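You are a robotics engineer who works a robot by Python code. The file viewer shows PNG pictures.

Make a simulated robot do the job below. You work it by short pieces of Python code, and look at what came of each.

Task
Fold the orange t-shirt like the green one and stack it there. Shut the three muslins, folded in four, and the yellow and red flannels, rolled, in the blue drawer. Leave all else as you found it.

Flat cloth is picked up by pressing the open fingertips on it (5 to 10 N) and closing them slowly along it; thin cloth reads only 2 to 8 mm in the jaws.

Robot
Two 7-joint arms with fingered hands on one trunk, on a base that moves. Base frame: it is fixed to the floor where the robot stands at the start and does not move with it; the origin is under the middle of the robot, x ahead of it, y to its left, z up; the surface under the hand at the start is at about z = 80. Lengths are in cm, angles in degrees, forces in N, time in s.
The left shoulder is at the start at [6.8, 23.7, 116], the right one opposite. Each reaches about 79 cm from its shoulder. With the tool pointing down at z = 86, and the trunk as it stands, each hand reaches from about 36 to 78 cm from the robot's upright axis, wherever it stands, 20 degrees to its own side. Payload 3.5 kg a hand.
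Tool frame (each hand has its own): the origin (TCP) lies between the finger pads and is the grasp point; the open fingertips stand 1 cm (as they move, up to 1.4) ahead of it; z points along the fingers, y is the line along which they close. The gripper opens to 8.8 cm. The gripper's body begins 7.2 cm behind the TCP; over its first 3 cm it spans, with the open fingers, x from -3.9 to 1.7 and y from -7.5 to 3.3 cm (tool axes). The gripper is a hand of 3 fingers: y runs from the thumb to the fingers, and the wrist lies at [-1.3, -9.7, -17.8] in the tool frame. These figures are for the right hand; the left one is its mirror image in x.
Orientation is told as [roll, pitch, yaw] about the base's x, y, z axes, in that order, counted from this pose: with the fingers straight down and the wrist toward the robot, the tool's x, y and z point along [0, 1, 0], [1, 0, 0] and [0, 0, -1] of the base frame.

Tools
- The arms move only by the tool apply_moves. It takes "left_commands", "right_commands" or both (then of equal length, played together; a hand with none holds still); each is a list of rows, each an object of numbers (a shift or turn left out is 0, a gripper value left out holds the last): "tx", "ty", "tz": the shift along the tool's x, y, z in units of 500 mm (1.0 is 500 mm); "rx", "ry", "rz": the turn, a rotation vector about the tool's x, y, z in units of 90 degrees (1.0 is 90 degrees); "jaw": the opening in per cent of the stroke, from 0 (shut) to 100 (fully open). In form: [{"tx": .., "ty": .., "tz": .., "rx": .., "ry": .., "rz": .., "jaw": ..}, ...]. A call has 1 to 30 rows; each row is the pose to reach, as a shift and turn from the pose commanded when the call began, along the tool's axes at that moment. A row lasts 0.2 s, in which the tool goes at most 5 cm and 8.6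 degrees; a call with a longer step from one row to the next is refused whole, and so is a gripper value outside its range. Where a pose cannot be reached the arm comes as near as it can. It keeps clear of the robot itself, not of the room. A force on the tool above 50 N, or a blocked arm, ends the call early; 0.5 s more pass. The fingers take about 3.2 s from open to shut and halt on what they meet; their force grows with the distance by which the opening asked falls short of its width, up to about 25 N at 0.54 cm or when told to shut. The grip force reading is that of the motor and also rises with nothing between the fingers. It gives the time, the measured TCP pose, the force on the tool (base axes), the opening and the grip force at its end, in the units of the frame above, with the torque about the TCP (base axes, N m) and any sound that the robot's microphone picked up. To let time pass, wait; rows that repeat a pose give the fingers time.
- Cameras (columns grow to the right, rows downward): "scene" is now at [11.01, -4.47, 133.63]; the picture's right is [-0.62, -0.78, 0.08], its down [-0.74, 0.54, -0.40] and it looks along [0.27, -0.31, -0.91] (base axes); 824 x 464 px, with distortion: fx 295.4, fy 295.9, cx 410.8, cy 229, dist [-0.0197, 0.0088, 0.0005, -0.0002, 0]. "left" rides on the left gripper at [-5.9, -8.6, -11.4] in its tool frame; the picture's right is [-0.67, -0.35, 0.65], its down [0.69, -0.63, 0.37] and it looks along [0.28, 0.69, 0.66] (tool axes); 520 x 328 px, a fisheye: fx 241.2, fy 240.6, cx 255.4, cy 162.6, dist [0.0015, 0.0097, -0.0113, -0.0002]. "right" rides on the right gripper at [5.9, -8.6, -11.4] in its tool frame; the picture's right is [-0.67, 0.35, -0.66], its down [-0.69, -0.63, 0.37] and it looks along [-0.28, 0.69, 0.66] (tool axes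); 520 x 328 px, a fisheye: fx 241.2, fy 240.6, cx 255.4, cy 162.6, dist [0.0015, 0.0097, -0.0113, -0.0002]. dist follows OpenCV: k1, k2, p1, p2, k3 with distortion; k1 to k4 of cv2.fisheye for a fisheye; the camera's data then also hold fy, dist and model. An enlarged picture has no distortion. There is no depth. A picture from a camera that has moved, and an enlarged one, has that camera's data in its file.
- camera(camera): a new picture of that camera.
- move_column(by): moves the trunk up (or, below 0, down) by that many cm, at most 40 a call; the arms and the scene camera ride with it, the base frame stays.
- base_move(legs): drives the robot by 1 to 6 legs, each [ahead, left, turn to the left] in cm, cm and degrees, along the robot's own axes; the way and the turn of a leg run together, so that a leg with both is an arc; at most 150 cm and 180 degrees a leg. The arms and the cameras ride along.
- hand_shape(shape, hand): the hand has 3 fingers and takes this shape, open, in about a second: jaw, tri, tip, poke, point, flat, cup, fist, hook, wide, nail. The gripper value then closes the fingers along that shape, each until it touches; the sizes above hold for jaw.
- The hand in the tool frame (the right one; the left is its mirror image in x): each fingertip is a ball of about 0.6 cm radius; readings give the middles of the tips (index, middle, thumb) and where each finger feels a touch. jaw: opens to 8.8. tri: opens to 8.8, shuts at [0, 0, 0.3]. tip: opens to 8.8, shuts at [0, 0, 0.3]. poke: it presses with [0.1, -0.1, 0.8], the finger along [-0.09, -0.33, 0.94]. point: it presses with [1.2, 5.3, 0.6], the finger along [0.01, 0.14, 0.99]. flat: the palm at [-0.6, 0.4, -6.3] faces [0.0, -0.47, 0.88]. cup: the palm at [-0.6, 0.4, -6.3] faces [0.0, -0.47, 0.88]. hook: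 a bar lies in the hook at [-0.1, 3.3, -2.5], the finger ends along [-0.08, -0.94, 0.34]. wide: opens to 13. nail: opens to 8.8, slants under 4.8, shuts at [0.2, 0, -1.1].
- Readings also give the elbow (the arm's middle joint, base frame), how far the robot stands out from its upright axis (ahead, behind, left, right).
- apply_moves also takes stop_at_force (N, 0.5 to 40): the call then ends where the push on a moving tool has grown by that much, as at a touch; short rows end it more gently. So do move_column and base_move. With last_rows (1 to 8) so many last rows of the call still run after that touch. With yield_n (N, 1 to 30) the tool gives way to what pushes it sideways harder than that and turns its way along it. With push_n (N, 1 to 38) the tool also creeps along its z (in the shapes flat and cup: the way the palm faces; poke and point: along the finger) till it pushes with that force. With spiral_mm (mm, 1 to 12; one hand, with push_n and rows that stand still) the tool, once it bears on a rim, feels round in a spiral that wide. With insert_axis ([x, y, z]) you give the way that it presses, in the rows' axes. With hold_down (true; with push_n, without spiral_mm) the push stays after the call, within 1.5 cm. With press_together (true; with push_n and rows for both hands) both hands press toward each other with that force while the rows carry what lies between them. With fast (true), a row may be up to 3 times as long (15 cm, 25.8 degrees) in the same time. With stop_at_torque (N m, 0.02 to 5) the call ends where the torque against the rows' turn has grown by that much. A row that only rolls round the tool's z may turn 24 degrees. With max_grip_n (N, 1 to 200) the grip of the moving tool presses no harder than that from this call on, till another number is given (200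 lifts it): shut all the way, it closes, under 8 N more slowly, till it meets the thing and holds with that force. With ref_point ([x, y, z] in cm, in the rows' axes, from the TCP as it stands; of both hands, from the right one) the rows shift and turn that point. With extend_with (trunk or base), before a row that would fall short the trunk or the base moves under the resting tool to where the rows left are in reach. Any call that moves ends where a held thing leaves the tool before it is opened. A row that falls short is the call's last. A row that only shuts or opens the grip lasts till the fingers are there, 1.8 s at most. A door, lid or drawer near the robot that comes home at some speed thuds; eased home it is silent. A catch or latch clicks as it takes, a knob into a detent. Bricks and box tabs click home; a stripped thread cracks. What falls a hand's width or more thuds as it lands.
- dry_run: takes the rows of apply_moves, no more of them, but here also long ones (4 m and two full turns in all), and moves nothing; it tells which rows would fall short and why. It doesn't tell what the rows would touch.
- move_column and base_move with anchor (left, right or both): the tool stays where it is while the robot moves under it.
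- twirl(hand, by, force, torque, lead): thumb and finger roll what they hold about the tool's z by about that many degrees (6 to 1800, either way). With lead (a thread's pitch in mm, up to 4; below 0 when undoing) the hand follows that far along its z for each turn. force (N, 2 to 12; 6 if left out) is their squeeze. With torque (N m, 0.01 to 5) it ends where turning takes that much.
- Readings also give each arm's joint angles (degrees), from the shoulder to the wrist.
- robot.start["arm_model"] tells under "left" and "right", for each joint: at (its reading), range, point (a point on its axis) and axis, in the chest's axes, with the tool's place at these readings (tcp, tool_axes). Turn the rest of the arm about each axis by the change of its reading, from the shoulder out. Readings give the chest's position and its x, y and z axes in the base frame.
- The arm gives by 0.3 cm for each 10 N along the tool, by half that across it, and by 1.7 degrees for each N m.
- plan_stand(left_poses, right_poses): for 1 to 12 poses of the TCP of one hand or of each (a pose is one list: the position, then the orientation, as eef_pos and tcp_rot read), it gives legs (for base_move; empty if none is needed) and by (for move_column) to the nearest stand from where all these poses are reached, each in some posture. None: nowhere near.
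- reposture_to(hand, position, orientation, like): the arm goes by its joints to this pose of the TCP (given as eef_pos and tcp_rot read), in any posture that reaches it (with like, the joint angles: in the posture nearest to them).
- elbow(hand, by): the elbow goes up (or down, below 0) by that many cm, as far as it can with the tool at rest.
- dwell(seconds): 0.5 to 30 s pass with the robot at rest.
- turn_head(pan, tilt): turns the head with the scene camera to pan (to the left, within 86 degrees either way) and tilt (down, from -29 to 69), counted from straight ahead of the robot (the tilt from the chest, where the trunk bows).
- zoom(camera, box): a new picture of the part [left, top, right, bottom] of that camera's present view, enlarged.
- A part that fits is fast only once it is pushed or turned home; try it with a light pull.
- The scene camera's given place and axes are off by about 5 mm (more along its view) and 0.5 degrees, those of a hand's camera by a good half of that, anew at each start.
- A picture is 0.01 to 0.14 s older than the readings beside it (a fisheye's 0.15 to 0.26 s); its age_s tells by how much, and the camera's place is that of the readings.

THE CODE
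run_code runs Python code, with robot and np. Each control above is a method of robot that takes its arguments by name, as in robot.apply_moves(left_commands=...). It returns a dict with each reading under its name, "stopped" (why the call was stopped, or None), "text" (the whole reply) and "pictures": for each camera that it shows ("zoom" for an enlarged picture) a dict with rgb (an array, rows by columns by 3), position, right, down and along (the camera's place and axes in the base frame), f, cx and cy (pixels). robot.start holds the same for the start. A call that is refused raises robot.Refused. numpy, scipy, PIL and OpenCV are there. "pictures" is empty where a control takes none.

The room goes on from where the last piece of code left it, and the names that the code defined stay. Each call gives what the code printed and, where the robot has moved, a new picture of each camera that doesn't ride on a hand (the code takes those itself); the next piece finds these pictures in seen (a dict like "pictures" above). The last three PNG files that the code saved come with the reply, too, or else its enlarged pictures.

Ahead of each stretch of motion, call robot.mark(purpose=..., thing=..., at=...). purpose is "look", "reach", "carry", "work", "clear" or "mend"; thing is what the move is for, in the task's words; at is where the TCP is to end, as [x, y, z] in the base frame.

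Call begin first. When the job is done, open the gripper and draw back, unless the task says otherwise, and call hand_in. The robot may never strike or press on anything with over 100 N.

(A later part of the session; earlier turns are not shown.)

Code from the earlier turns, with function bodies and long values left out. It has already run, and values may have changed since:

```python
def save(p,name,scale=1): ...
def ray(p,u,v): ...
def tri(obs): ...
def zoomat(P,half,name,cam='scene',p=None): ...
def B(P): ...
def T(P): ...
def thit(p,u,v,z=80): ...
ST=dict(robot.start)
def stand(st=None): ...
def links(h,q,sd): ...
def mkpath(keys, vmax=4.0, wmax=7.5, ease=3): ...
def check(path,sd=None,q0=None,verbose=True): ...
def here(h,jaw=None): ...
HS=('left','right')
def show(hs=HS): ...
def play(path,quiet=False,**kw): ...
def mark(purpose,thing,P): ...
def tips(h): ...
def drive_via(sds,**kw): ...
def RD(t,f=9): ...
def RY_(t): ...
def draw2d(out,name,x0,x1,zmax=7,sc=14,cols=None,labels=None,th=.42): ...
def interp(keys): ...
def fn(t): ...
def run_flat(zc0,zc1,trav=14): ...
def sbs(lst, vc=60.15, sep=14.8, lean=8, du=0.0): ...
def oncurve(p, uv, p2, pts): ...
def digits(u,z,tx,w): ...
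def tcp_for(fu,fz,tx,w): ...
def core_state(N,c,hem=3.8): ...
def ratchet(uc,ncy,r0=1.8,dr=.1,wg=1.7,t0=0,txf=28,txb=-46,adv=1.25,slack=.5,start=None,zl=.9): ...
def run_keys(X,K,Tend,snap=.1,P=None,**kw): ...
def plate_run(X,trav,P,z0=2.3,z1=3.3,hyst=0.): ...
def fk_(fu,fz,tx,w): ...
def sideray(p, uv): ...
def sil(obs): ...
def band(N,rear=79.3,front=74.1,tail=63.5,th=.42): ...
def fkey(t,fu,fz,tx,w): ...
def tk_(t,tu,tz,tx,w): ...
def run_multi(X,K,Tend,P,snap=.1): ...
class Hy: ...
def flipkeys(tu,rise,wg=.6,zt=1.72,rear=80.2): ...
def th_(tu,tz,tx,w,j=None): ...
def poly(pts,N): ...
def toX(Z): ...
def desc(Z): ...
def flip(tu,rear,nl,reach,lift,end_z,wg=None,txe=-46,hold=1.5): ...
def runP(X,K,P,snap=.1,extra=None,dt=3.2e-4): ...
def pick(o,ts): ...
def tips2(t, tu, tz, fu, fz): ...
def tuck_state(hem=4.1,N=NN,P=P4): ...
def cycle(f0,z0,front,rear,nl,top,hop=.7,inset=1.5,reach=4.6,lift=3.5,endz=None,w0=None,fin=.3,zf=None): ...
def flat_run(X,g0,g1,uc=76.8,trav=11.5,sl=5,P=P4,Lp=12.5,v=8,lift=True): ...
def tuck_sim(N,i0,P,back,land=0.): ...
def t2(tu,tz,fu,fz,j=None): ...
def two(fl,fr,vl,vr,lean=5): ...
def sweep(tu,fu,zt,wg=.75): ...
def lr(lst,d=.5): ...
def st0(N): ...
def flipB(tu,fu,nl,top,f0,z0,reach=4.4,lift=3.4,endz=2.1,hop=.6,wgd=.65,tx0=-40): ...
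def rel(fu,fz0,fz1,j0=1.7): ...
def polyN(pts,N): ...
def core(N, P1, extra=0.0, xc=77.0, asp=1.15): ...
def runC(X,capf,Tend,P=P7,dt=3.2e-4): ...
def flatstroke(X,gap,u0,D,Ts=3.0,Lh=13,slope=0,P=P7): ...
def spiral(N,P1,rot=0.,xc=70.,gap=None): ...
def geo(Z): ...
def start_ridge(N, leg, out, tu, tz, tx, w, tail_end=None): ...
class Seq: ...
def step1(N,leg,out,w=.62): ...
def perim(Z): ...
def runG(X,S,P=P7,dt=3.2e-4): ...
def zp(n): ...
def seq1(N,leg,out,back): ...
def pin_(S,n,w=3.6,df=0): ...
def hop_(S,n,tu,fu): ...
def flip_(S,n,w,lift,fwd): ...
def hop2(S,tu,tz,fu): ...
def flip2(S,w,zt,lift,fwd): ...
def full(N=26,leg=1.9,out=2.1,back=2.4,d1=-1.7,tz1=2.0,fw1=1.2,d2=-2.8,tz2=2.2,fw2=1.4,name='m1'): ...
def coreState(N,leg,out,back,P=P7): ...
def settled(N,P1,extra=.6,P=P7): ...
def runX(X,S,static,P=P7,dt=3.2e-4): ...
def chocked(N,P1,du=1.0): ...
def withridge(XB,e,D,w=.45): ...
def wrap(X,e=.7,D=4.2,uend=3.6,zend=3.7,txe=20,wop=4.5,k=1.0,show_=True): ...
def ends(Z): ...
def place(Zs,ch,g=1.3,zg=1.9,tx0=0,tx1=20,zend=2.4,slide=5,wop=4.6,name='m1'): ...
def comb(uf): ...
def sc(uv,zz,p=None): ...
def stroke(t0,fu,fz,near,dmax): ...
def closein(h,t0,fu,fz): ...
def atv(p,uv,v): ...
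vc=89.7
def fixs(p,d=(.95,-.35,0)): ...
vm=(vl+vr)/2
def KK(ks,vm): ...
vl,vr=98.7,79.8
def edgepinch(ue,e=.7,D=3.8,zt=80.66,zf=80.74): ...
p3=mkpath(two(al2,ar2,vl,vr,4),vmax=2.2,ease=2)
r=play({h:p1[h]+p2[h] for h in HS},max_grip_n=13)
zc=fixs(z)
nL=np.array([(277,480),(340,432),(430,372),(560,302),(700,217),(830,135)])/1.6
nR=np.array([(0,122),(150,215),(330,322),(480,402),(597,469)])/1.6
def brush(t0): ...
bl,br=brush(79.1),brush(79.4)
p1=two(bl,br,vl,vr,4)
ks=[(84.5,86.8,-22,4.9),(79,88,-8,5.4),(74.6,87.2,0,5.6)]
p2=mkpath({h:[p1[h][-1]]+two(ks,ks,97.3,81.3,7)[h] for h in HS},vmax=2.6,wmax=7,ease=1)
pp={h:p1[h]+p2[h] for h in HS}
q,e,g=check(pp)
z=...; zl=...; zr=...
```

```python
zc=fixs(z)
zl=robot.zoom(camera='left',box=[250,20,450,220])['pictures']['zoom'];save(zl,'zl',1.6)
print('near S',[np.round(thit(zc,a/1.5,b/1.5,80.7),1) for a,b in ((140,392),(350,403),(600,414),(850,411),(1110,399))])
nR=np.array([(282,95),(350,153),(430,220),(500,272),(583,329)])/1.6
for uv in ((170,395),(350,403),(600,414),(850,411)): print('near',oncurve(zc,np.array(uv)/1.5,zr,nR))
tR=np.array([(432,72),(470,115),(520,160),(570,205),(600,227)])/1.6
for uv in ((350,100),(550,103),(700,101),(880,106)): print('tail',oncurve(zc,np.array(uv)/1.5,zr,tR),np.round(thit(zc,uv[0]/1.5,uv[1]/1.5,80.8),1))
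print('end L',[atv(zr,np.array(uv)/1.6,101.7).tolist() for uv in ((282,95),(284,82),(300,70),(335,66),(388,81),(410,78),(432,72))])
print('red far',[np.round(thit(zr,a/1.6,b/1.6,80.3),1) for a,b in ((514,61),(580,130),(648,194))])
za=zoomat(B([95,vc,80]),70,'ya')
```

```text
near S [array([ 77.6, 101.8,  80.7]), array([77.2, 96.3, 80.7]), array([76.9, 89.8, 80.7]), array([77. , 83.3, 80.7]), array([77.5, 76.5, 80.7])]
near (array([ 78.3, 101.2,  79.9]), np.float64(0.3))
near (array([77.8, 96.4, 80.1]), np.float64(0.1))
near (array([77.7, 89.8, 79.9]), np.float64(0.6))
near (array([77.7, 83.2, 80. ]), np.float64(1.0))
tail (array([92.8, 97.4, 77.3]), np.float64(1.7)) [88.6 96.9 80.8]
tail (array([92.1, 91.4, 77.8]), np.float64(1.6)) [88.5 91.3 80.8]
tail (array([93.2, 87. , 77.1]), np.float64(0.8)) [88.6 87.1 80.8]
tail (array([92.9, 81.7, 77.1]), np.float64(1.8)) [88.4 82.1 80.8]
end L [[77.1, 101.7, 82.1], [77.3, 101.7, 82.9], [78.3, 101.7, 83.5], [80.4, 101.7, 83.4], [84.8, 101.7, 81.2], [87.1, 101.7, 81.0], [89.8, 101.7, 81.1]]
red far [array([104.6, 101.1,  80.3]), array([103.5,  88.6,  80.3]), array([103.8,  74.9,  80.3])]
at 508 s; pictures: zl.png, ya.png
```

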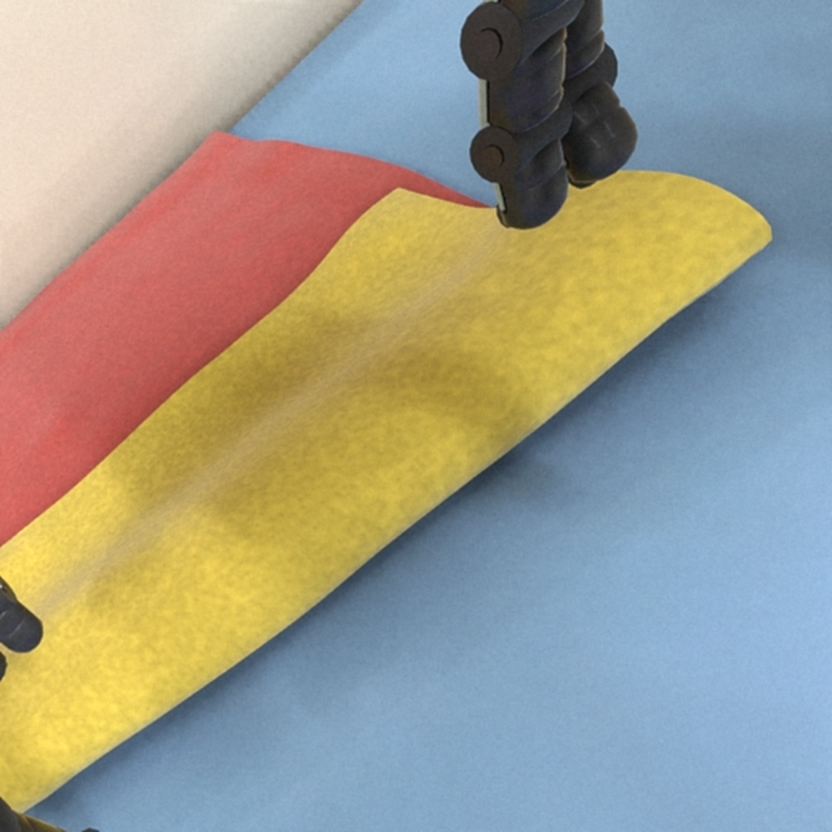

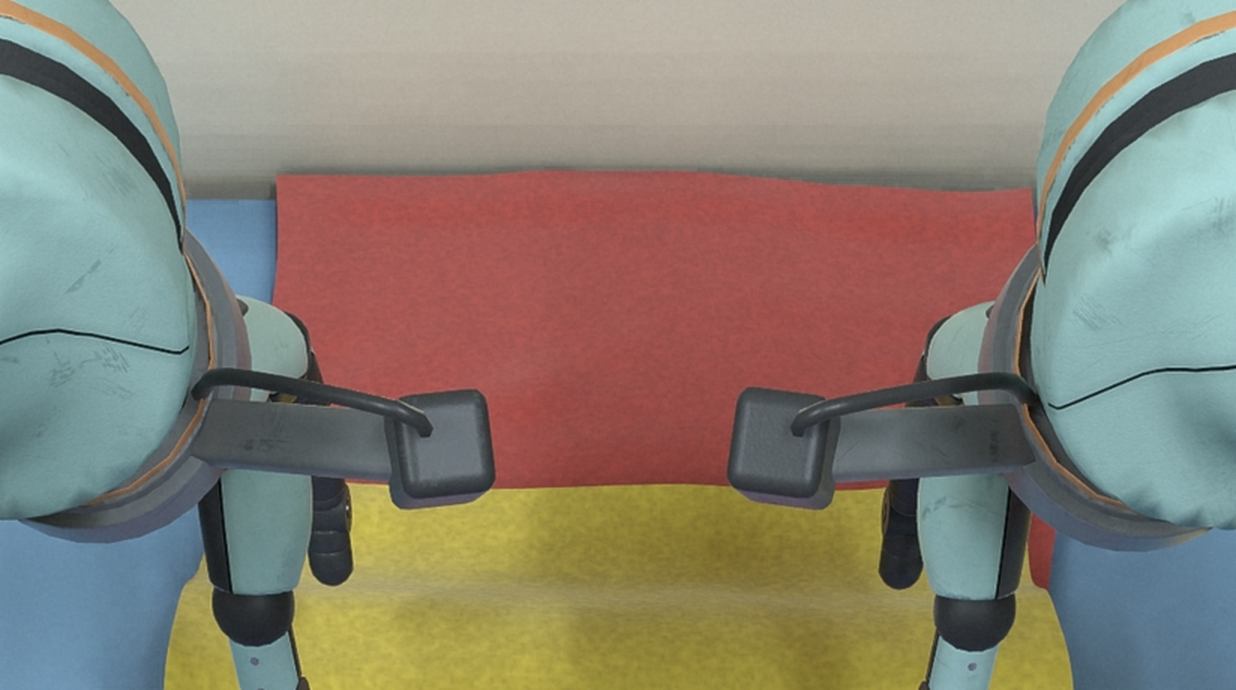

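```python
vl,vr=97.2,81.2
pre=[t2(74.6,85.6,81.5,85.8),t2(75.3,83.4,82.1,83.8),t2(75.35,81.35,82.1,81.8)]
p1=mkpath({h:[here(h)]+two(pre,pre,vl,vr,7)[h] for h in HS},vmax=1.8,ease=2)
cl=[]
for s in np.arange(1,10)/9:
    cl.append(t2(75.35+(78.85-75.35)*s,81.35+(82.25-81.35)*s**1.5,82.1-.6*s,81.8+.6*s**1.5))
u,z_,tx,w=cl[-1];cl[-1]=(u,z_,tx,1.2);cl+=[(u,z_,tx,.9)]*2
p2=two(cl,cl,vl,vr,7);print(np.round(cl,1).tolist())
up=[cl[-1],(79.6,85.5,-6,.9),(76,91.5,-10,.9),(70,95,-14,.9)]
p3=mkpath(two(up,up,vl,vr,7),vmax=2.2,ease=2)
q,e,g=check({h:p1[h]+p2[h]+p3[h] for h in HS})
if e<.3 and g>1:
    mark('reach','yellow flannel',[u,89.2,z_]);play({h:p1[h]+p2[h] for h in HS},max_grip_n=8)
    z=zoomat(B([80,vc,82]),62,'y_zoom')
    zl=robot.zoom(camera='left',box=[220,40,480,300])['pictures']['zoom'];save(zl,'zl',1.6)
    zr=robot.zoom(camera='right',box=[40,40,300,300])['pictures']['zoom'];save(zr,'zr',1.6)
```

```text
[[78.9, 81.8, -4.0, 5.1], [79.0, 81.8, -4.1, 4.7], [79.2, 81.9, -4.2, 4.2], [79.4, 82.0, -4.2, 3.7], [79.5, 82.1, -4.2, 3.3], [79.7, 82.2, -4.1, 2.8], [79.8, 82.3, -3.9, 2.4], [80.0, 82.5, -3.7, 1.9], [80.2, 82.6, -3.2, 1.2], [80.2, 82.6, -3.2, 0.9], [80.2, 82.6, -3.2, 0.9]]
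N 26 err {'left': (np.float64(0.02), 17), 'right': (np.float64(0.02), 1)} gap 2.5 0 low 90.9 jump 9 {'left': [85.0, 47.0, -79.0, 99.0, 55.0, -72.0, 109.0], 'right': [96.0, 50.0, -94.0, 100.0, 55.0, -65.0, 117.0]}
t513.2 l P[80.21 97.26 82.59] rpy[-7. -3. -0.] F[ 2.6  0.3 -0.9] open 1.48 grip 8.5 q[81, 22, -81, 40, 71, -44, 65]
t513.2 r P[80.27 81.21 82.51] rpy[ 7. -3.  0.] F[ 0.1  1.3 -0.9] open 1.6 grip 7.8 q[85, 24, -92, 42, 77, -40, 68]
at 513 s; pictures: scene, y_zoom.png, zl.png, zr.png
```

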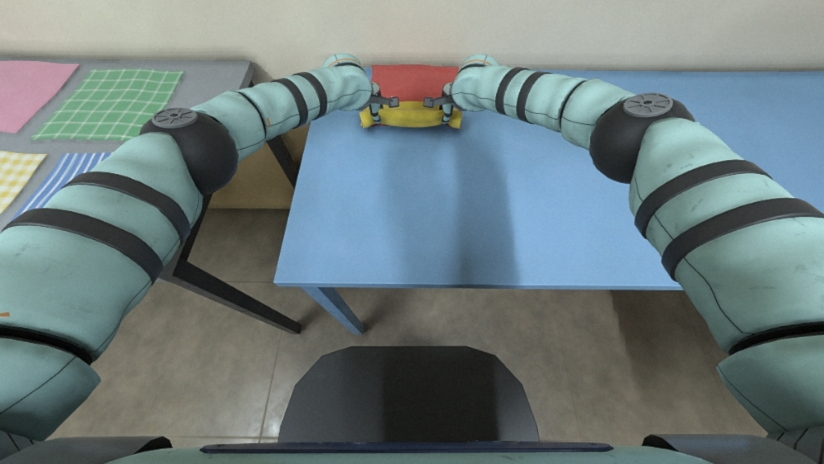

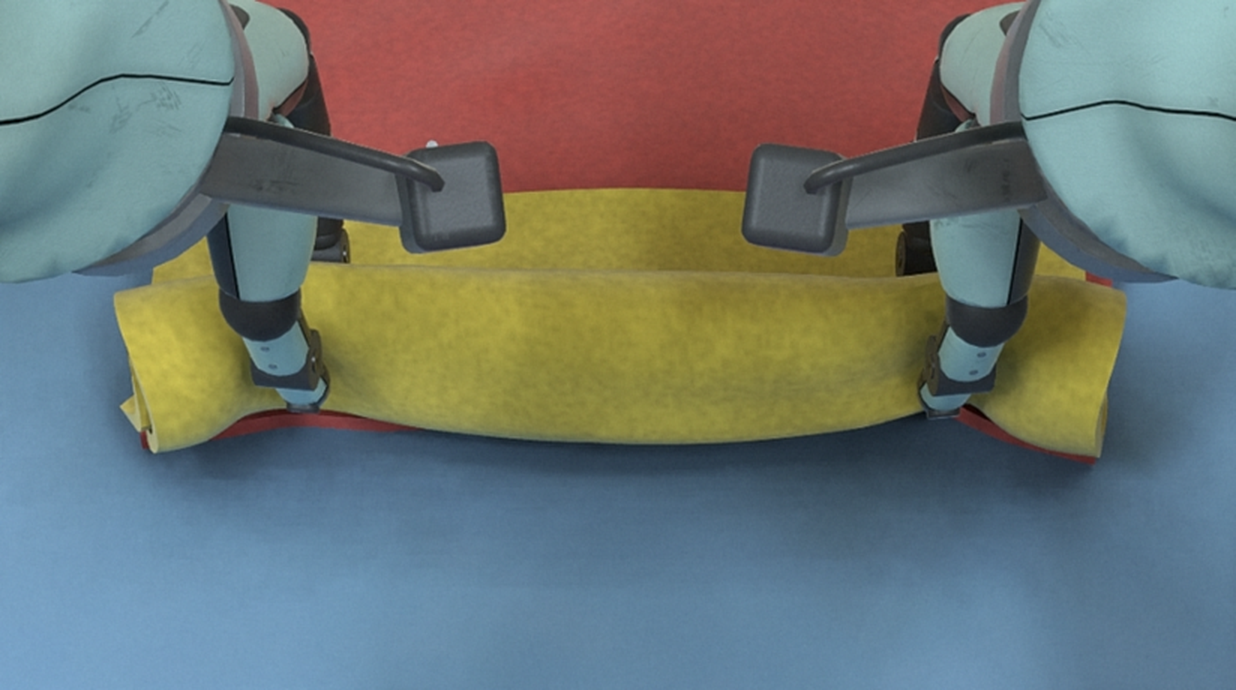

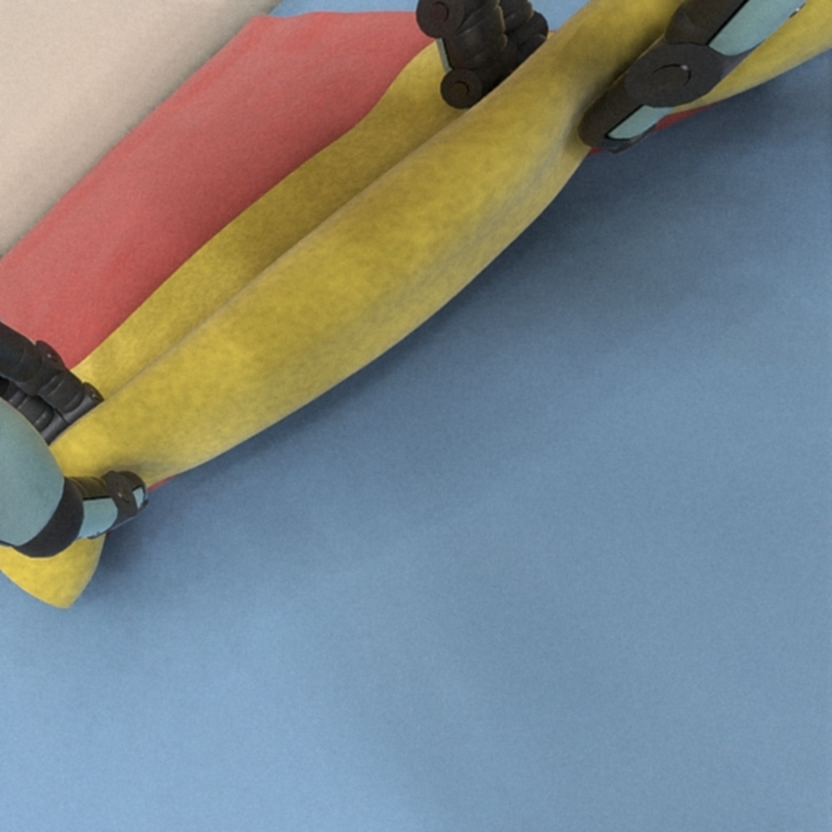

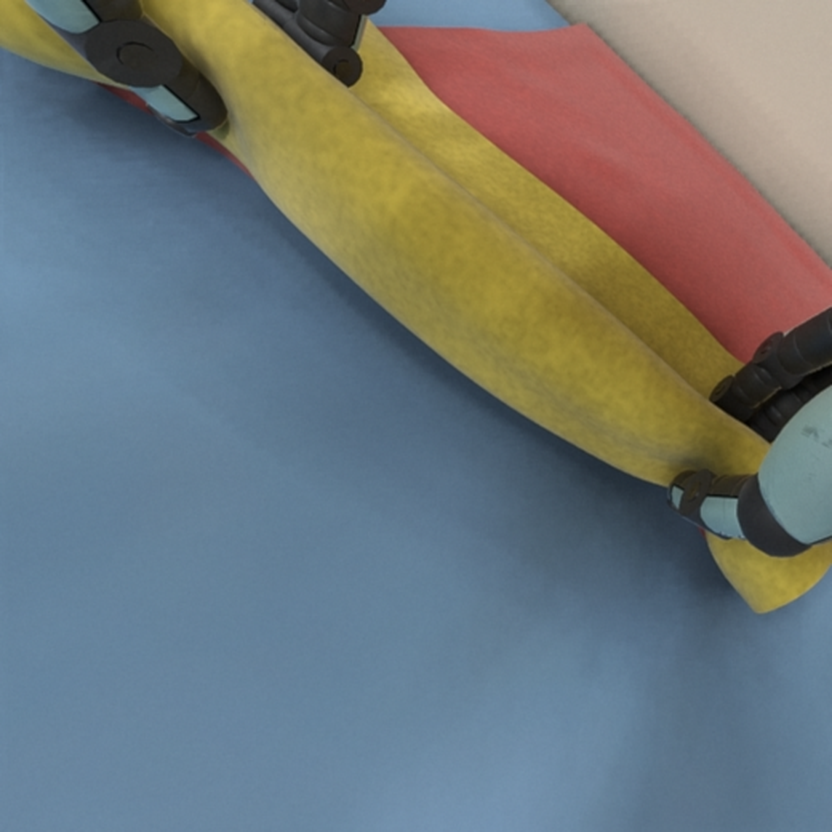

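```python
mark('carry','yellow flannel',[70,89.2,95]);play(p3)
z=zoomat(B([74,vc,88]),90,'y_zoom')
zl=robot.zoom(camera='left',box=[200,20,520,328])['pictures']['zoom'];save(zl,'zl',1.6)
zr=robot.zoom(camera='right',box=[0,20,320,328])['pictures']['zoom'];save(zr,'zr',1.6)
```

```text
t516.1 l P[69.95 97.14 95.01] rpy[ -7. -14.   0.] F[ 1.6  0.1 -1.7] open 1.45 grip 7.8 q[86, 48, -80, 99, 55, -73, 109]
t516.1 r P[70.05 81.26 95.04] rpy[  7. -14.   0.] F[-1.4 -0.  -0.6] open 1.6 grip 7.8 q[96, 50, -94, 100, 56, -66, 116]
at 516 s; pictures: scene, y_zoom.png, zl.png, zr.png
```

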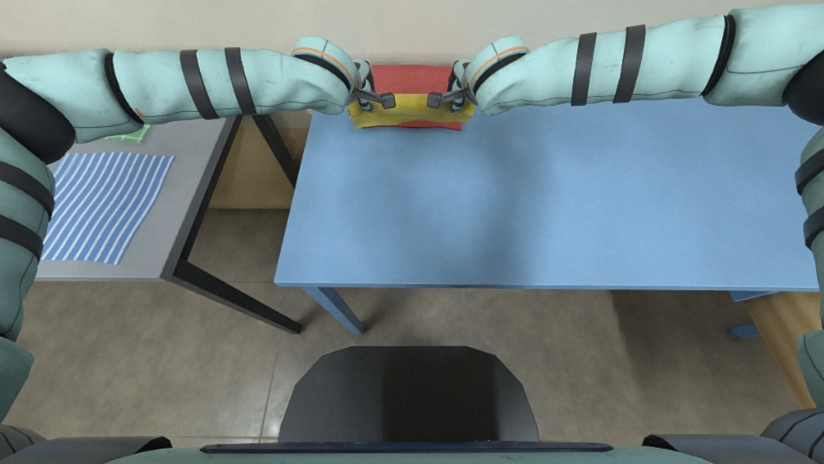

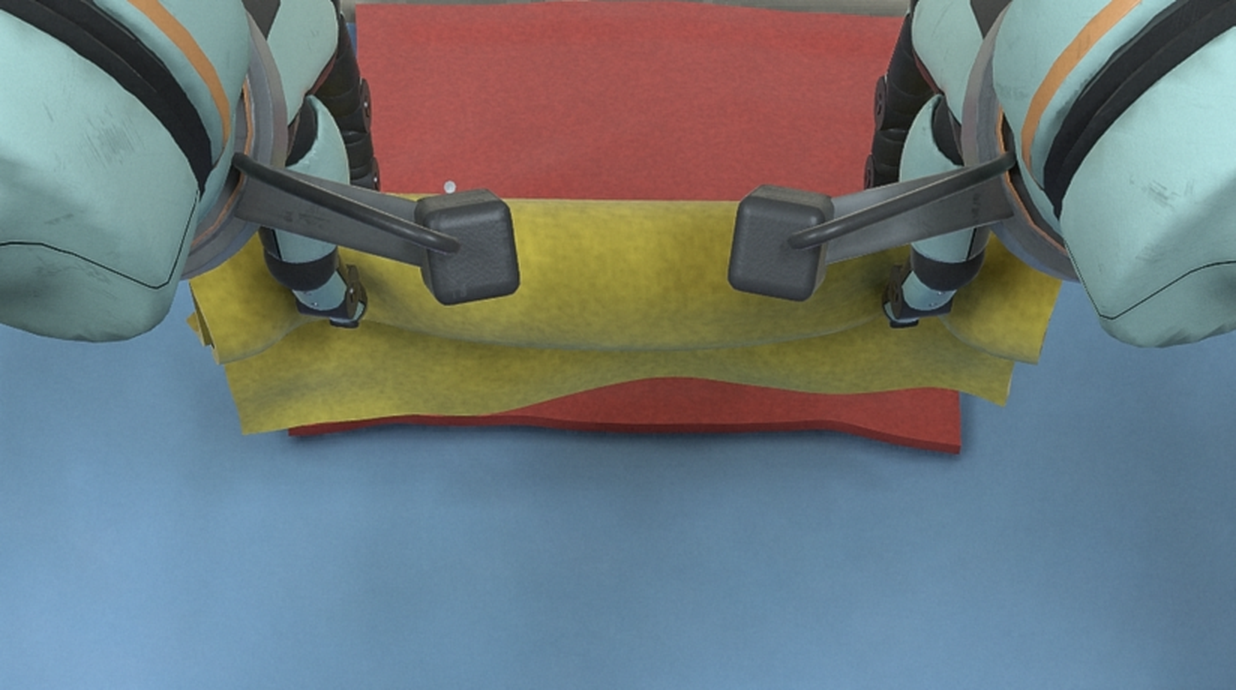

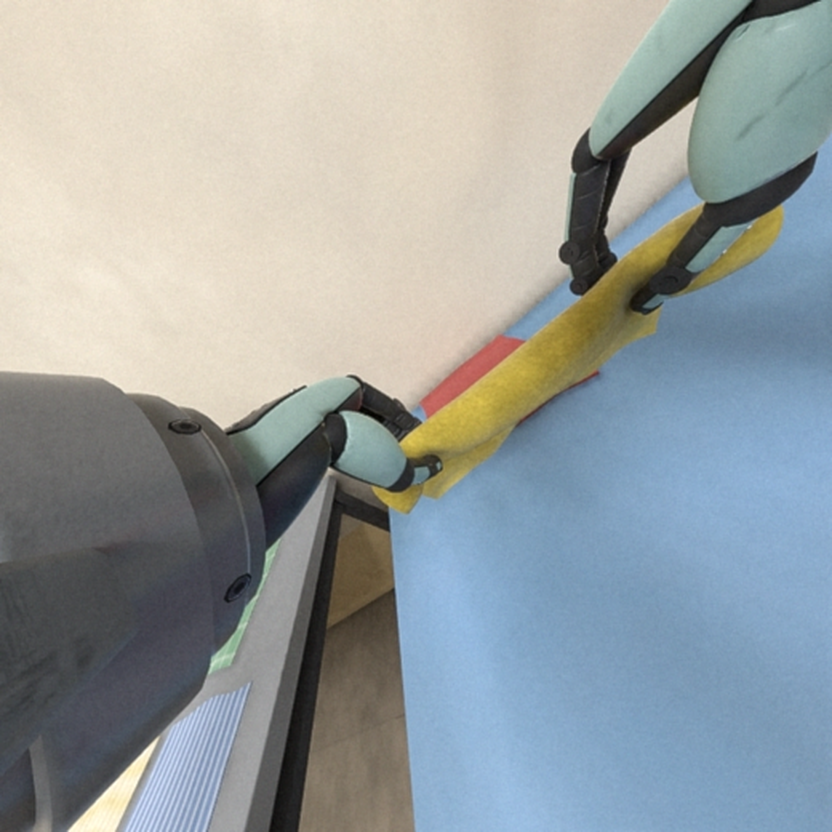

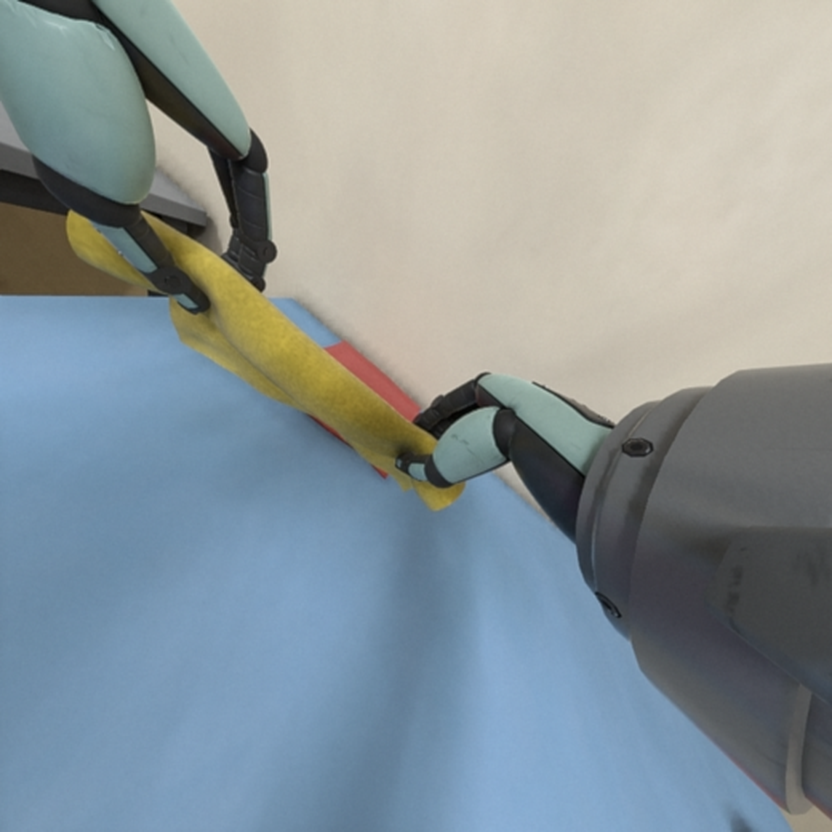

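```python
zc=fixs(z)
print('L corner',T(tri([(zc,242/1.5,434/1.5),(zl,437/1.6,499/1.6),(zr,180/1.6,340/1.6)])).round(1),'R corner',T(tri([(zc,1005/1.5,405/1.5),(zl,655/1.6,333/1.6),(zr,405/1.6,491/1.6)])).round(1))
def atu(p,uv,u):
    o_=T(p['position']);d=T(np.array(p['position'])+ray(p,*uv))-o_;return np.round(o_+d*(u-o_[0])/d[0],1)
print('mid',[atu(zc,(670/1.5,378/1.5),u).tolist() for u in (70.5,72,73.5)],'bulb',[atu(zc,(640/1.5,350/1.5),u).tolist() for u in (68,69.5)])
print('red edge',[np.round(thit(zc,a/1.5,b/1.5,80.05),1) for a,b in ((289,436),(400,424),(650,433),(850,434),(959,454))])
SD=np.array([-21.5,-19.5,0]);vd=-19.7
def laypath(uf,vd=vd,sep=16,ln=7,j=.9):
    ks=[(uf-13,80,-8,j),(uf-12,73.5,-4,j),(uf-10,70.8,-6,j),(uf-6.5,68.6,-15,j),(uf-3,66.0,-22,j),(uf,63.6,-25,j)]
    return two(ks,ks,vd+sep/2,vd-sep/2,ln)
q0={h:ST[h+'_joint angles'] for h in HS}
st0=two([(SD[0]+61,95,-14,.9)],[(SD[0]+61,95,-14,.9)],vd+8,vd-8,7)
for uf in (40,41.5):
    K=laypath(uf);p=mkpath({h:st0[h]+K[h] for h in HS},vmax=2.6,ease=2);q,e,g=check(p,SD,q0)
    for h in HS: print(h,np.round(links(h,q[h],SD),1).tolist())
```

```text
L corner [ 71.8 101.3  87.2] R corner [71.7 77.2 88.7]
mid [[70.5, 87.7, 90.8], [72.0, 87.7, 89.4], [73.5, 87.7, 88.0]] bulb [[68.0, 88.7, 94.1], [69.5, 88.7, 92.7]]
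red edge [array([ 79.2, 101.5,  80. ]), array([79.8, 97.5, 80. ]), array([79.4, 88.2, 80.1]), array([79.4, 80.8, 80. ]), array([78.4, 76.9, 80. ])]
N 18 err {'left': (np.float64(0.01), 14), 'right': (np.float64(0.02), 15)} gap 2.5 12 low 68.6 jump 13 {'left': [57.0, 14.0, -93.0, 41.0, -16.0, -42.0, 144.0], 'right': [61.0, 13.0, -104.0, 40.0, -11.0, -43.0, 151.0]}
left [[-14.5, 4.2, 115.7], [7.9, 4.7, 95.4], [23.8, -8.2, 75.4], [34.9, -9.7, 69.8], [40.0, -11.7, 63.6], [27.1, -16.2, 70.9]]
right [[-14.6, -43.3, 115.9], [8.6, -43.2, 96.6], [23.8, -31.2, 75.4], [34.9, -29.7, 69.8], [40.0, -27.7, 63.6], [27.1, -23.2, 70.9]]
N 18 err {'left': (np.float64(0.02), 17), 'right': (np.float64(0.02), 17)} gap 2.5 12 low 68.6 jump 15 {'left': [57.0, 10.0, -92.0, 32.0, -20.0, -36.0, 145.0], 'right': [60.0, 9.0, -103.0, 30.0, -15.0, -37.0, 152.0]}
left [[-14.5, 4.2, 115.7], [7.8, 2.7, 95.3], [25.3, -8.2, 75.4], [36.4, -9.7, 69.9], [41.5, -11.7, 63.6], [28.6, -16.2, 70.9]]
right [[-14.6, -43.3, 115.9], [8.1, -41.2, 96.1], [25.3, -31.2, 75.4], [36.4, -29.7, 69.9], [41.5, -27.7, 63.6], [28.6, -23.2, 70.9]]
at 516 s; pictures: none, as the robot has not moved
```

```python
mark('carry','yellow flannel',[39.5,-19.7,95])
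drive_via([(-16,36,0),(-21.8,10,0),(-21.5,-19.5,0)]);show()
z=zoomat(B([28,-20,66]),150,'y_zoom')
```

```text
stand [-22.93 -18.38  -0.3 ] [65.0, 26.0, 43.0, 43.0]
t523.4 l P[ 38.45 -11.61  95.02] rpy[ -7. -14.  -1.] F[-0.3  0.  -0.2] open 1.45 grip 7.9 q[86, 48, -80, 99, 55, -73, 109]
t523.4 r P[ 38.34 -27.5   95.  ] rpy[  7. -14.  -1.] F[ 0.6  0.6 -0.8] open 1.6 grip 8.2 q[96, 50, -94, 100, 56, -66, 116]
at 523 s; pictures: scene, y_zoom.png
```

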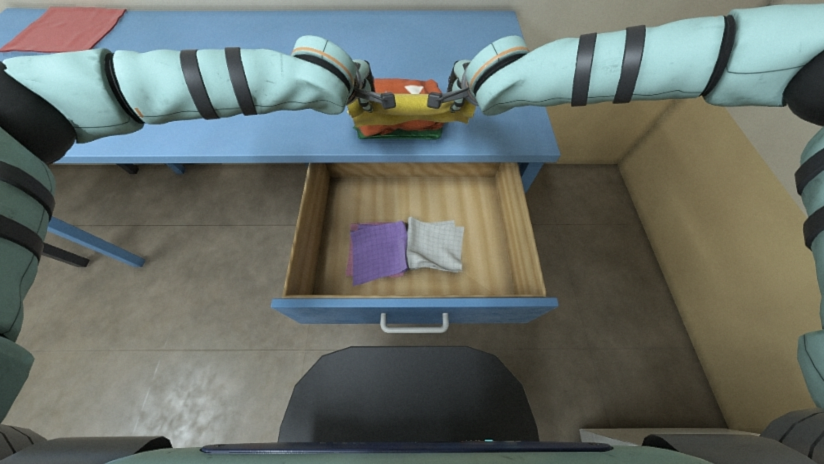

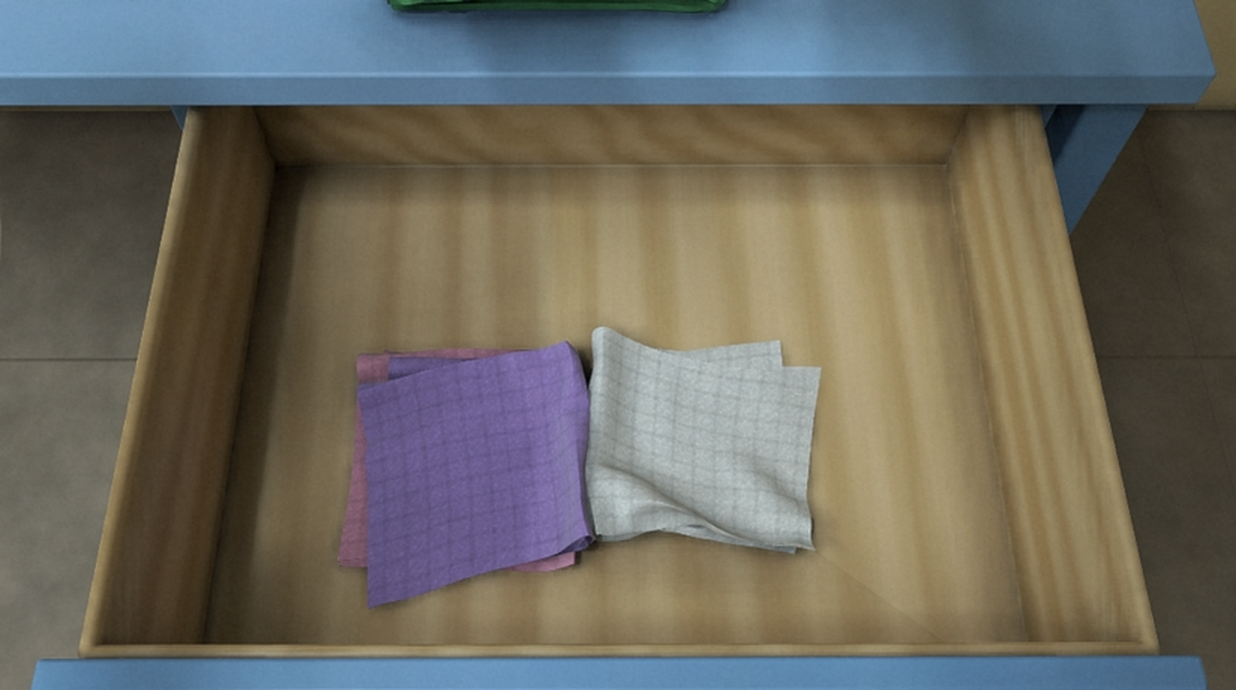

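```python
zc=fixs(z)
print('table edge top',np.round(thit(zc,600/1.5,74/1.5,80),1),'lower',atu(zc,(600/1.5,105/1.5),thit(zc,600/1.5,74/1.5,80)[0]))
print('back wall',[np.round(thit(zc,a/1.5,b/1.5,61),1) for a,b in ((276,165),(947,165))])
print('muslins',[np.round(thit(zc,a/1.5,b/1.5,zz),1) for a,b,zz in ((358,354,61.5),(450,349,62),(567,342,64),(600,327,63.5),(700,347,61.8),(780,341,61.5),(820,367,62))])
def laypath(uf,vd=vd,sep=16,ln=7,j=.9):
    ks=[(31.5,88,-12,j),(uf-12.5,79,-6,j),(uf-12.2,73.5,-3,j),(uf-10.3,70.4,-5,j),(uf-6.9,68.3,-14,j),(uf-3.2,66.0,-22,j),(uf,63.8,-26,j)]
    return two(ks,ks,vd+sep/2,vd-sep/2,ln)
vd=-19.5
for uf in (40.3,41):
    K=laypath(uf);p=mkpath({h:[here(h,.9)]+K[h] for h in HS},vmax=2.4,ease=3);q,e,g=check(p)
    for h in HS: print(h,np.round(links(h,q[h],stand()),1).tolist())
```

```text
table edge top [ 39.2 -19.3  80. ] lower [ 39.2 -19.3  77.3]
back wall [array([47.3,  5.1, 61. ]), array([ 47. , -45.3,  61. ])]
muslins [array([30.9, -2.6, 61.5]), array([30.9, -9. , 62. ]), array([ 30.3, -17. ,  64. ]), array([ 31.7, -19.2,  63.5]), array([ 31.1, -26. ,  61.8]), array([ 31.7, -31.6,  61.5]), array([ 29.4, -34.1,  62. ])]
N 20 err {'left': (np.float64(0.02), 16), 'right': (np.float64(0.02), 16)} gap 2.3 0 low 68.6 jump 12 {'left': [57.0, 9.0, -93.0, 30.0, -21.0, -37.0, 147.0], 'right': [60.0, 12.0, -101.0, 33.0, -17.0, -39.0, 152.0]}
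left [[-15.7, 5.1, 115.7], [6.5, 2.8, 95.2], [23.9, -8.2, 75.3], [35.1, -9.7, 70.0], [40.3, -11.7, 63.8], [27.3, -16.2, 70.9]]
right [[-15.8, -42.4, 115.8], [7.1, -41.6, 96.1], [23.9, -31.2, 75.3], [35.1, -29.7, 70.0], [40.3, -27.7, 63.8], [27.3, -23.2, 70.9]]
N 20 err {'left': (np.float64(0.02), 18), 'right': (np.float64(0.02), 19)} gap 2.3 0 low 68.6 jump 13 {'left': [58.0, 6.0, -93.0, 23.0, -24.0, -33.0, 149.0], 'right': [59.0, 9.0, -101.0, 28.0, -19.0, -35.0, 153.0]}
left [[-15.7, 5.1, 115.8], [6.2, 1.1, 95.2], [24.6, -8.2, 75.3], [35.8, -9.7, 70.0], [41.0, -11.7, 63.8], [28.0, -16.2, 70.9]]
right [[-15.8, -42.4, 115.8], [6.8, -40.4, 95.8], [24.6, -31.2, 75.3], [35.8, -29.7, 70.0], [41.0, -27.7, 63.8], [28.0, -23.2, 70.9]]
at 523 s; pictures: none, as the robot has not moved
```

```python
def edgeclear(path):
    m=99
    E=np.array([[0,y,z_] for y,z_ in ((2,0),(3.3,-2),(4.2,-4),(4.2,-8),(3.3,-11),(1.5,-14),(-2,-18),(-5,-21))])
    for h in path:
        for P,R,j in path[h]:
            Eo=E.copy();Eo[:3,1]+=max(0,j-1.5)/2;W=P+Eo@R.T;W=np.concatenate([np.linspace(W[i],W[i+1],8) for i in range(len(W)-1)])
            du=np.maximum(38.5-W[:,0],0);dz=np.maximum(np.maximum(77.2-W[:,2],W[:,2]-80),0);m=min(m,np.hypot(du,dz).min())
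    return round(m,1)
K=laypath(40.3);p=mkpath({h:[here(h,.9)]+K[h] for h in HS},vmax=2.2,ease=3);q,e,g=check(p);c_=edgeclear(p);print('edge',c_)
if c_>=1.2 and e<.3:
    mark('carry','yellow flannel',[40.3,vd,63.8]);play(p)
    z=zoomat(B([38,vd,63]),70,'y_zoom')
    zl=robot.zoom(camera='left',box=[220,20,500,300])['pictures']['zoom'];save(zl,'zl',1.6)
    zr=robot.zoom(camera='right',box=[20,20,300,300])['pictures']['zoom'];save(zr,'zr',1.6)
```

```text
N 21 err {'left': (np.float64(0.02), 17), 'right': (np.float64(0.02), 17)} gap 2.3 0 low 68.6 jump 12 {'left': [57.0, 9.0, -93.0, 30.0, -21.0, -37.0, 147.0], 'right': [60.0, 12.0, -101.0, 33.0, -17.0, -39.0, 152.0]}
edge 1.6
t528.8 l P[ 40.33 -11.69  63.72] rpy[ -7. -26.   0.] F[ 0.9  0.6 -0.2] open 1.4 grip 7.7 q[57, 10, -90, 32, -22, -38, 145]
t528.8 r P[ 40.32 -27.66  63.81] rpy[  7. -26.   0.] F[-0.4  0.4 -0.9] open 1.48 grip 8.0 q[60, 12, -100, 36, -16, -40, 151]
at 529 s; pictures: scene, y_zoom.png, zl.png, zr.png
```

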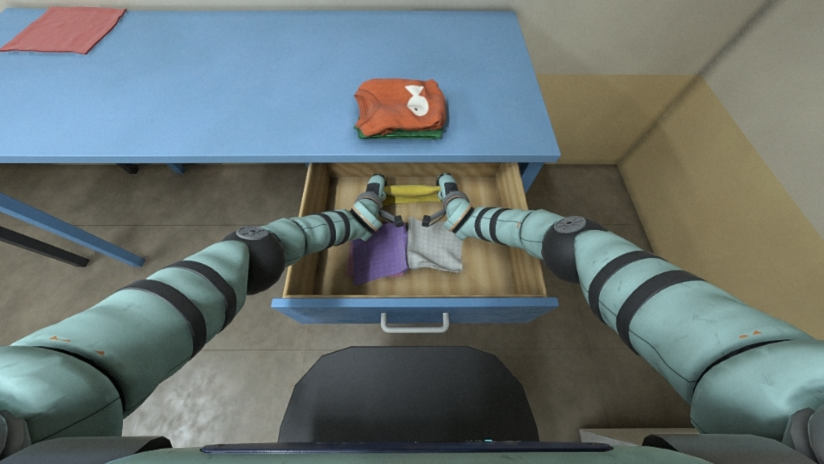

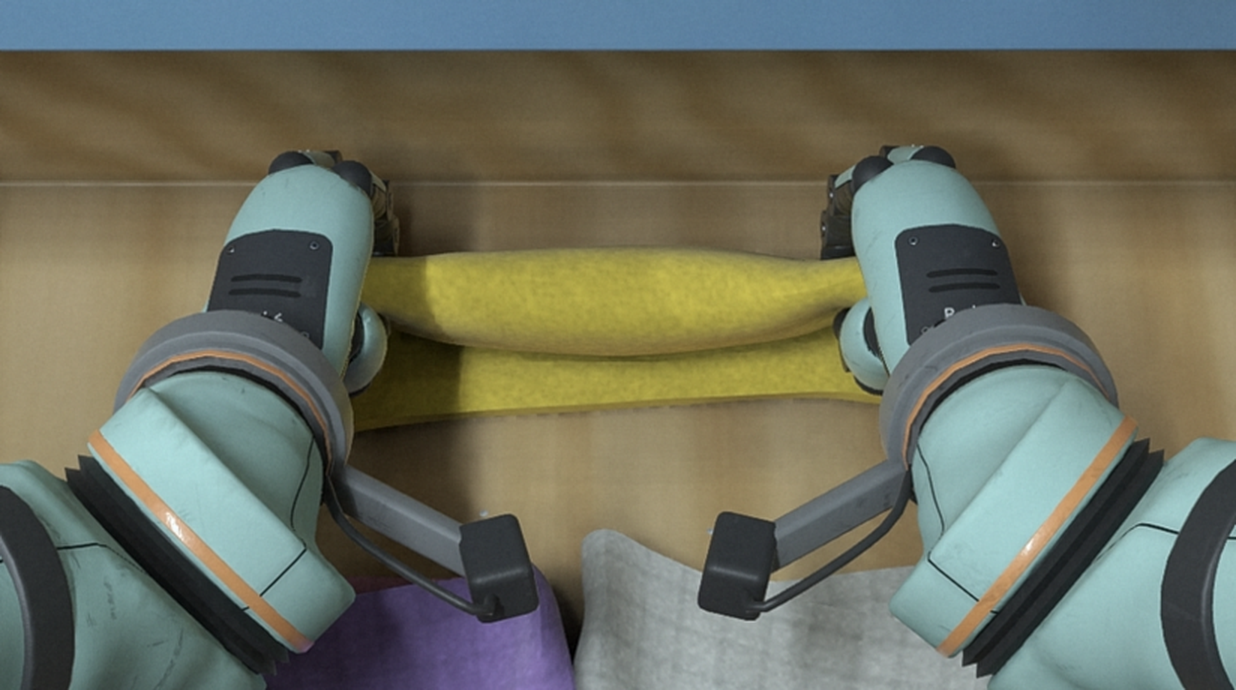

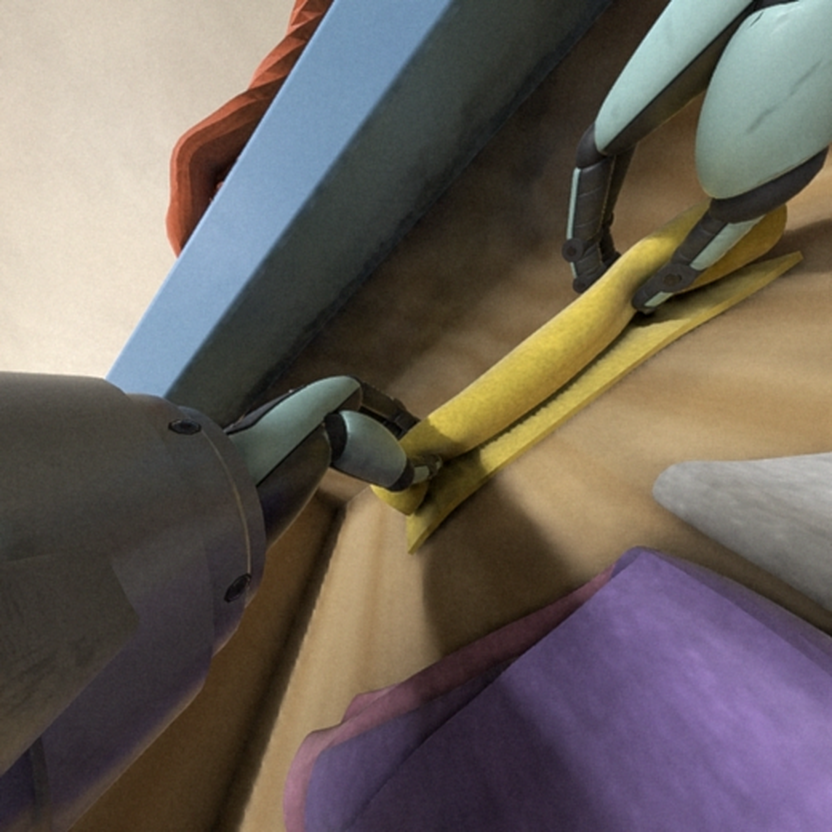

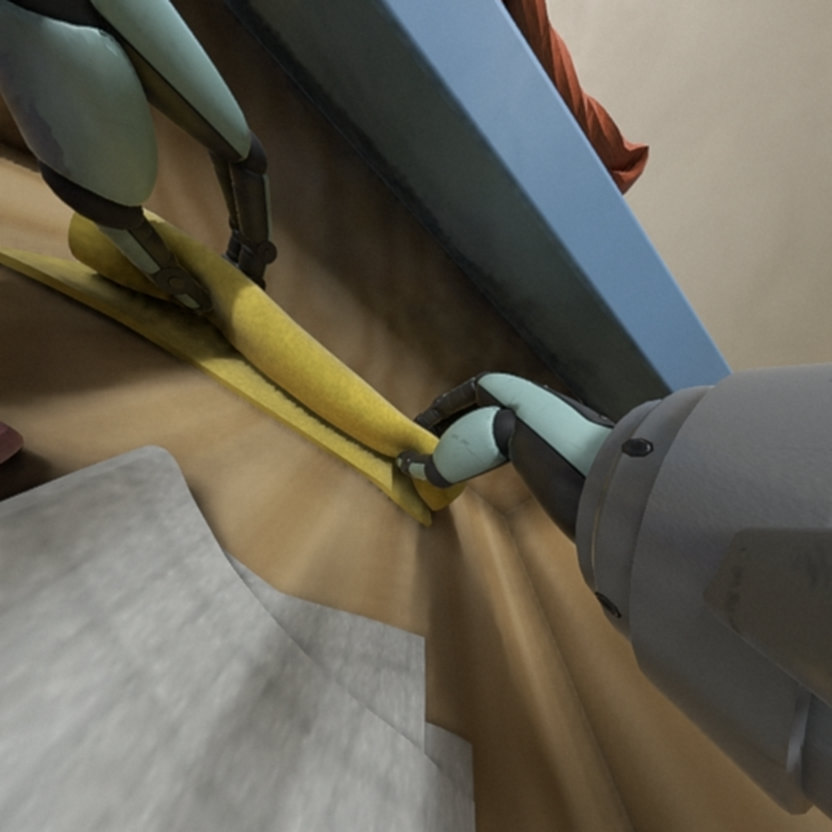

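```python
zc=fixs(z)
print('tail S',[np.round(thit(zc,a/1.5,b/1.5,61.05),1) for a,b in ((360,431),(450,418),(620,408),(780,398),(875,402))])
print('tail L',[np.round(thit(zl,a/1.6,b/1.6,61.05),1) for a,b in ((412,554),(470,495),(560,428),(680,340),(802,260))])
print('tail R',[np.round(thit(zr,a/1.6,b/1.6,61.05),1) for a,b in ((430,526),(370,480),(270,416),(150,340),(5,262))])
nL=np.array([(445,458),(500,428),(570,378),(630,318)])/1.6;fL=np.array([(425,418),(490,365),(560,312),(620,262)])/1.6
print('near',oncurve(zc,(620/1.5,356/1.5),zl,nL),'far',oncurve(zc,(620/1.5,247/1.5),zl,fL),np.round(thit(zc,620/1.5,356/1.5,62.5),1),np.round(thit(zc,620/1.5,247/1.5,64),1))
for h in HS: print(h,np.round(tips(h),2).tolist())
```

```text
tail S [array([ 36.9, -11.3,  61. ]), array([ 37.4, -14.3,  61. ]), array([ 37.8, -19.9,  61. ]), array([ 38.1, -25.3,  61. ]), array([ 38. , -28.4,  61. ])]
tail L [array([35.6, -7.8, 61. ]), array([ 36.8, -12.9,  61. ]), array([ 37.2, -19.7,  61. ]), array([ 37.4, -27. ,  61. ]), array([ 37.2, -32.2,  61. ])]
tail R [array([ 38.4, -32.7,  61. ]), array([ 38.6, -26.6,  61. ]), array([ 38.1, -19. ,  61. ]), array([ 37.5, -12.3,  61. ]), array([36.4, -7.6, 61. ])]
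near (array([ 39.2, -19.9,  62. ]), np.float64(0.6)) far (array([ 41.1, -19.9,  65.4]), np.float64(0.1)) [ 38.9 -19.9  62.5] [ 42.2 -20.   64. ]
left [[41.52, -12.28, 64.05], [41.67, -10.77, 63.96], [39.56, -11.76, 63.27]]
right [[41.56, -27.1, 64.21], [41.68, -28.46, 64.06], [39.46, -27.57, 63.28]]
at 529 s; pictures: none, as the robot has not moved
```

```python
vl,vr=vd+7.85,vd-8.15
rel=[]
for i,(fu,fz,tx) in enumerate(((41.5,63.95,-27),(41.25,63.95,-26),(40.95,64.05,-24),(40.65,64.2,-22.5),(40.4,64.4,-21.5)),1):
    u,z_,tx,w=fk_(fu,fz,tx,1.45+.55*i);rel.append((u,z_,tx,6.2))
rel.append((rel[-1][0]-.2,rel[-1][1]+.7,-21.5,4.4));print(np.round(rel,1).tolist())
p1=two(rel,rel,vl,vr,7)
ks=[rel[-1],(36.4,67,-21.5,4.4),(31.5,72,-18,4.4),(27,80,-12,4.4),(29,90,-10,4.4)]
p2=mkpath(two(ks,ks,vl,vr,7),vmax=2.6,ease=2);pp={h:p1[h]+p2[h] for h in HS};q,e,g=check(pp)
c_=edgeclear({h:[(P,R,min(j,4.4)) for P,R,j in pp[h]] for h in HS});print('edge',c_)
if e<.3 and c_>=1.2:
    mark('clear','yellow flannel',[rel[-1][0],vd,rel[-1][1]]);play(p1)
    if min(ST[h+'_opening'] for h in HS)>3.3:
        mark('clear','yellow flannel',[29,vd,90]);play(p2)
    z=zoomat(B([38,vd,63]),62,'y_zoom')
    zl=robot.zoom(camera='left',box=[250,120,450,320])['pictures']['zoom'];save(zl,'zl',1.6)
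    zr=robot.zoom(camera='right',box=[70,120,270,320])['pictures']['zoom'];save(zr,'zr',1.6)
```

```text
[[39.9, 63.5, -27.0, 6.2], [39.4, 63.4, -26.0, 6.2], [38.9, 63.4, -24.0, 6.2], [38.3, 63.5, -22.5, 6.2], [37.8, 63.6, -21.5, 6.2], [37.6, 64.3, -21.5, 4.4]]
N 19 err {'left': (np.float64(0.02), 2), 'right': (np.float64(0.02), 0)} gap 2.5 0 low 68.0 jump 11 {'left': [69.0, 47.0, -70.0, 116.0, 52.0, -92.0, 118.0], 'right': [82.0, 53.0, -87.0, 117.0, 51.0, -81.0, 125.0]}
edge 1.6
t531.3 l P[ 37.64 -11.58  64.39] rpy[ -7. -22.  -0.] F[ 0.3  2.  -1.1] open 4.25 grip 0.0 q[57, 18, -90, 51, -7, -46, 135]
t531.3 r P[ 37.67 -27.6   64.33] rpy[  7. -22.   0.] F[ 0.6 -1.6 -2. ] open 4.42 grip 0.2 q[60, 20, -98, 52, -5, -46, 142]
t534.6 l P[ 29.04 -11.59  90.11] rpy[ -7. -10.  -0.] F[ 2.2  1.2 -3.6] open 4.38 grip 0.2 q[71, 48, -73, 117, 52, -90, 120]
t534.6 r P[ 29.03 -27.67  90.11] rpy[  7. -10.  -0.] F[-1.  -1.1 -0.7] open 4.38 grip 0.1 q[82, 53, -87, 118, 52, -82, 126]
at 535 s; pictures: scene, y_zoom.png, zl.png, zr.png
```

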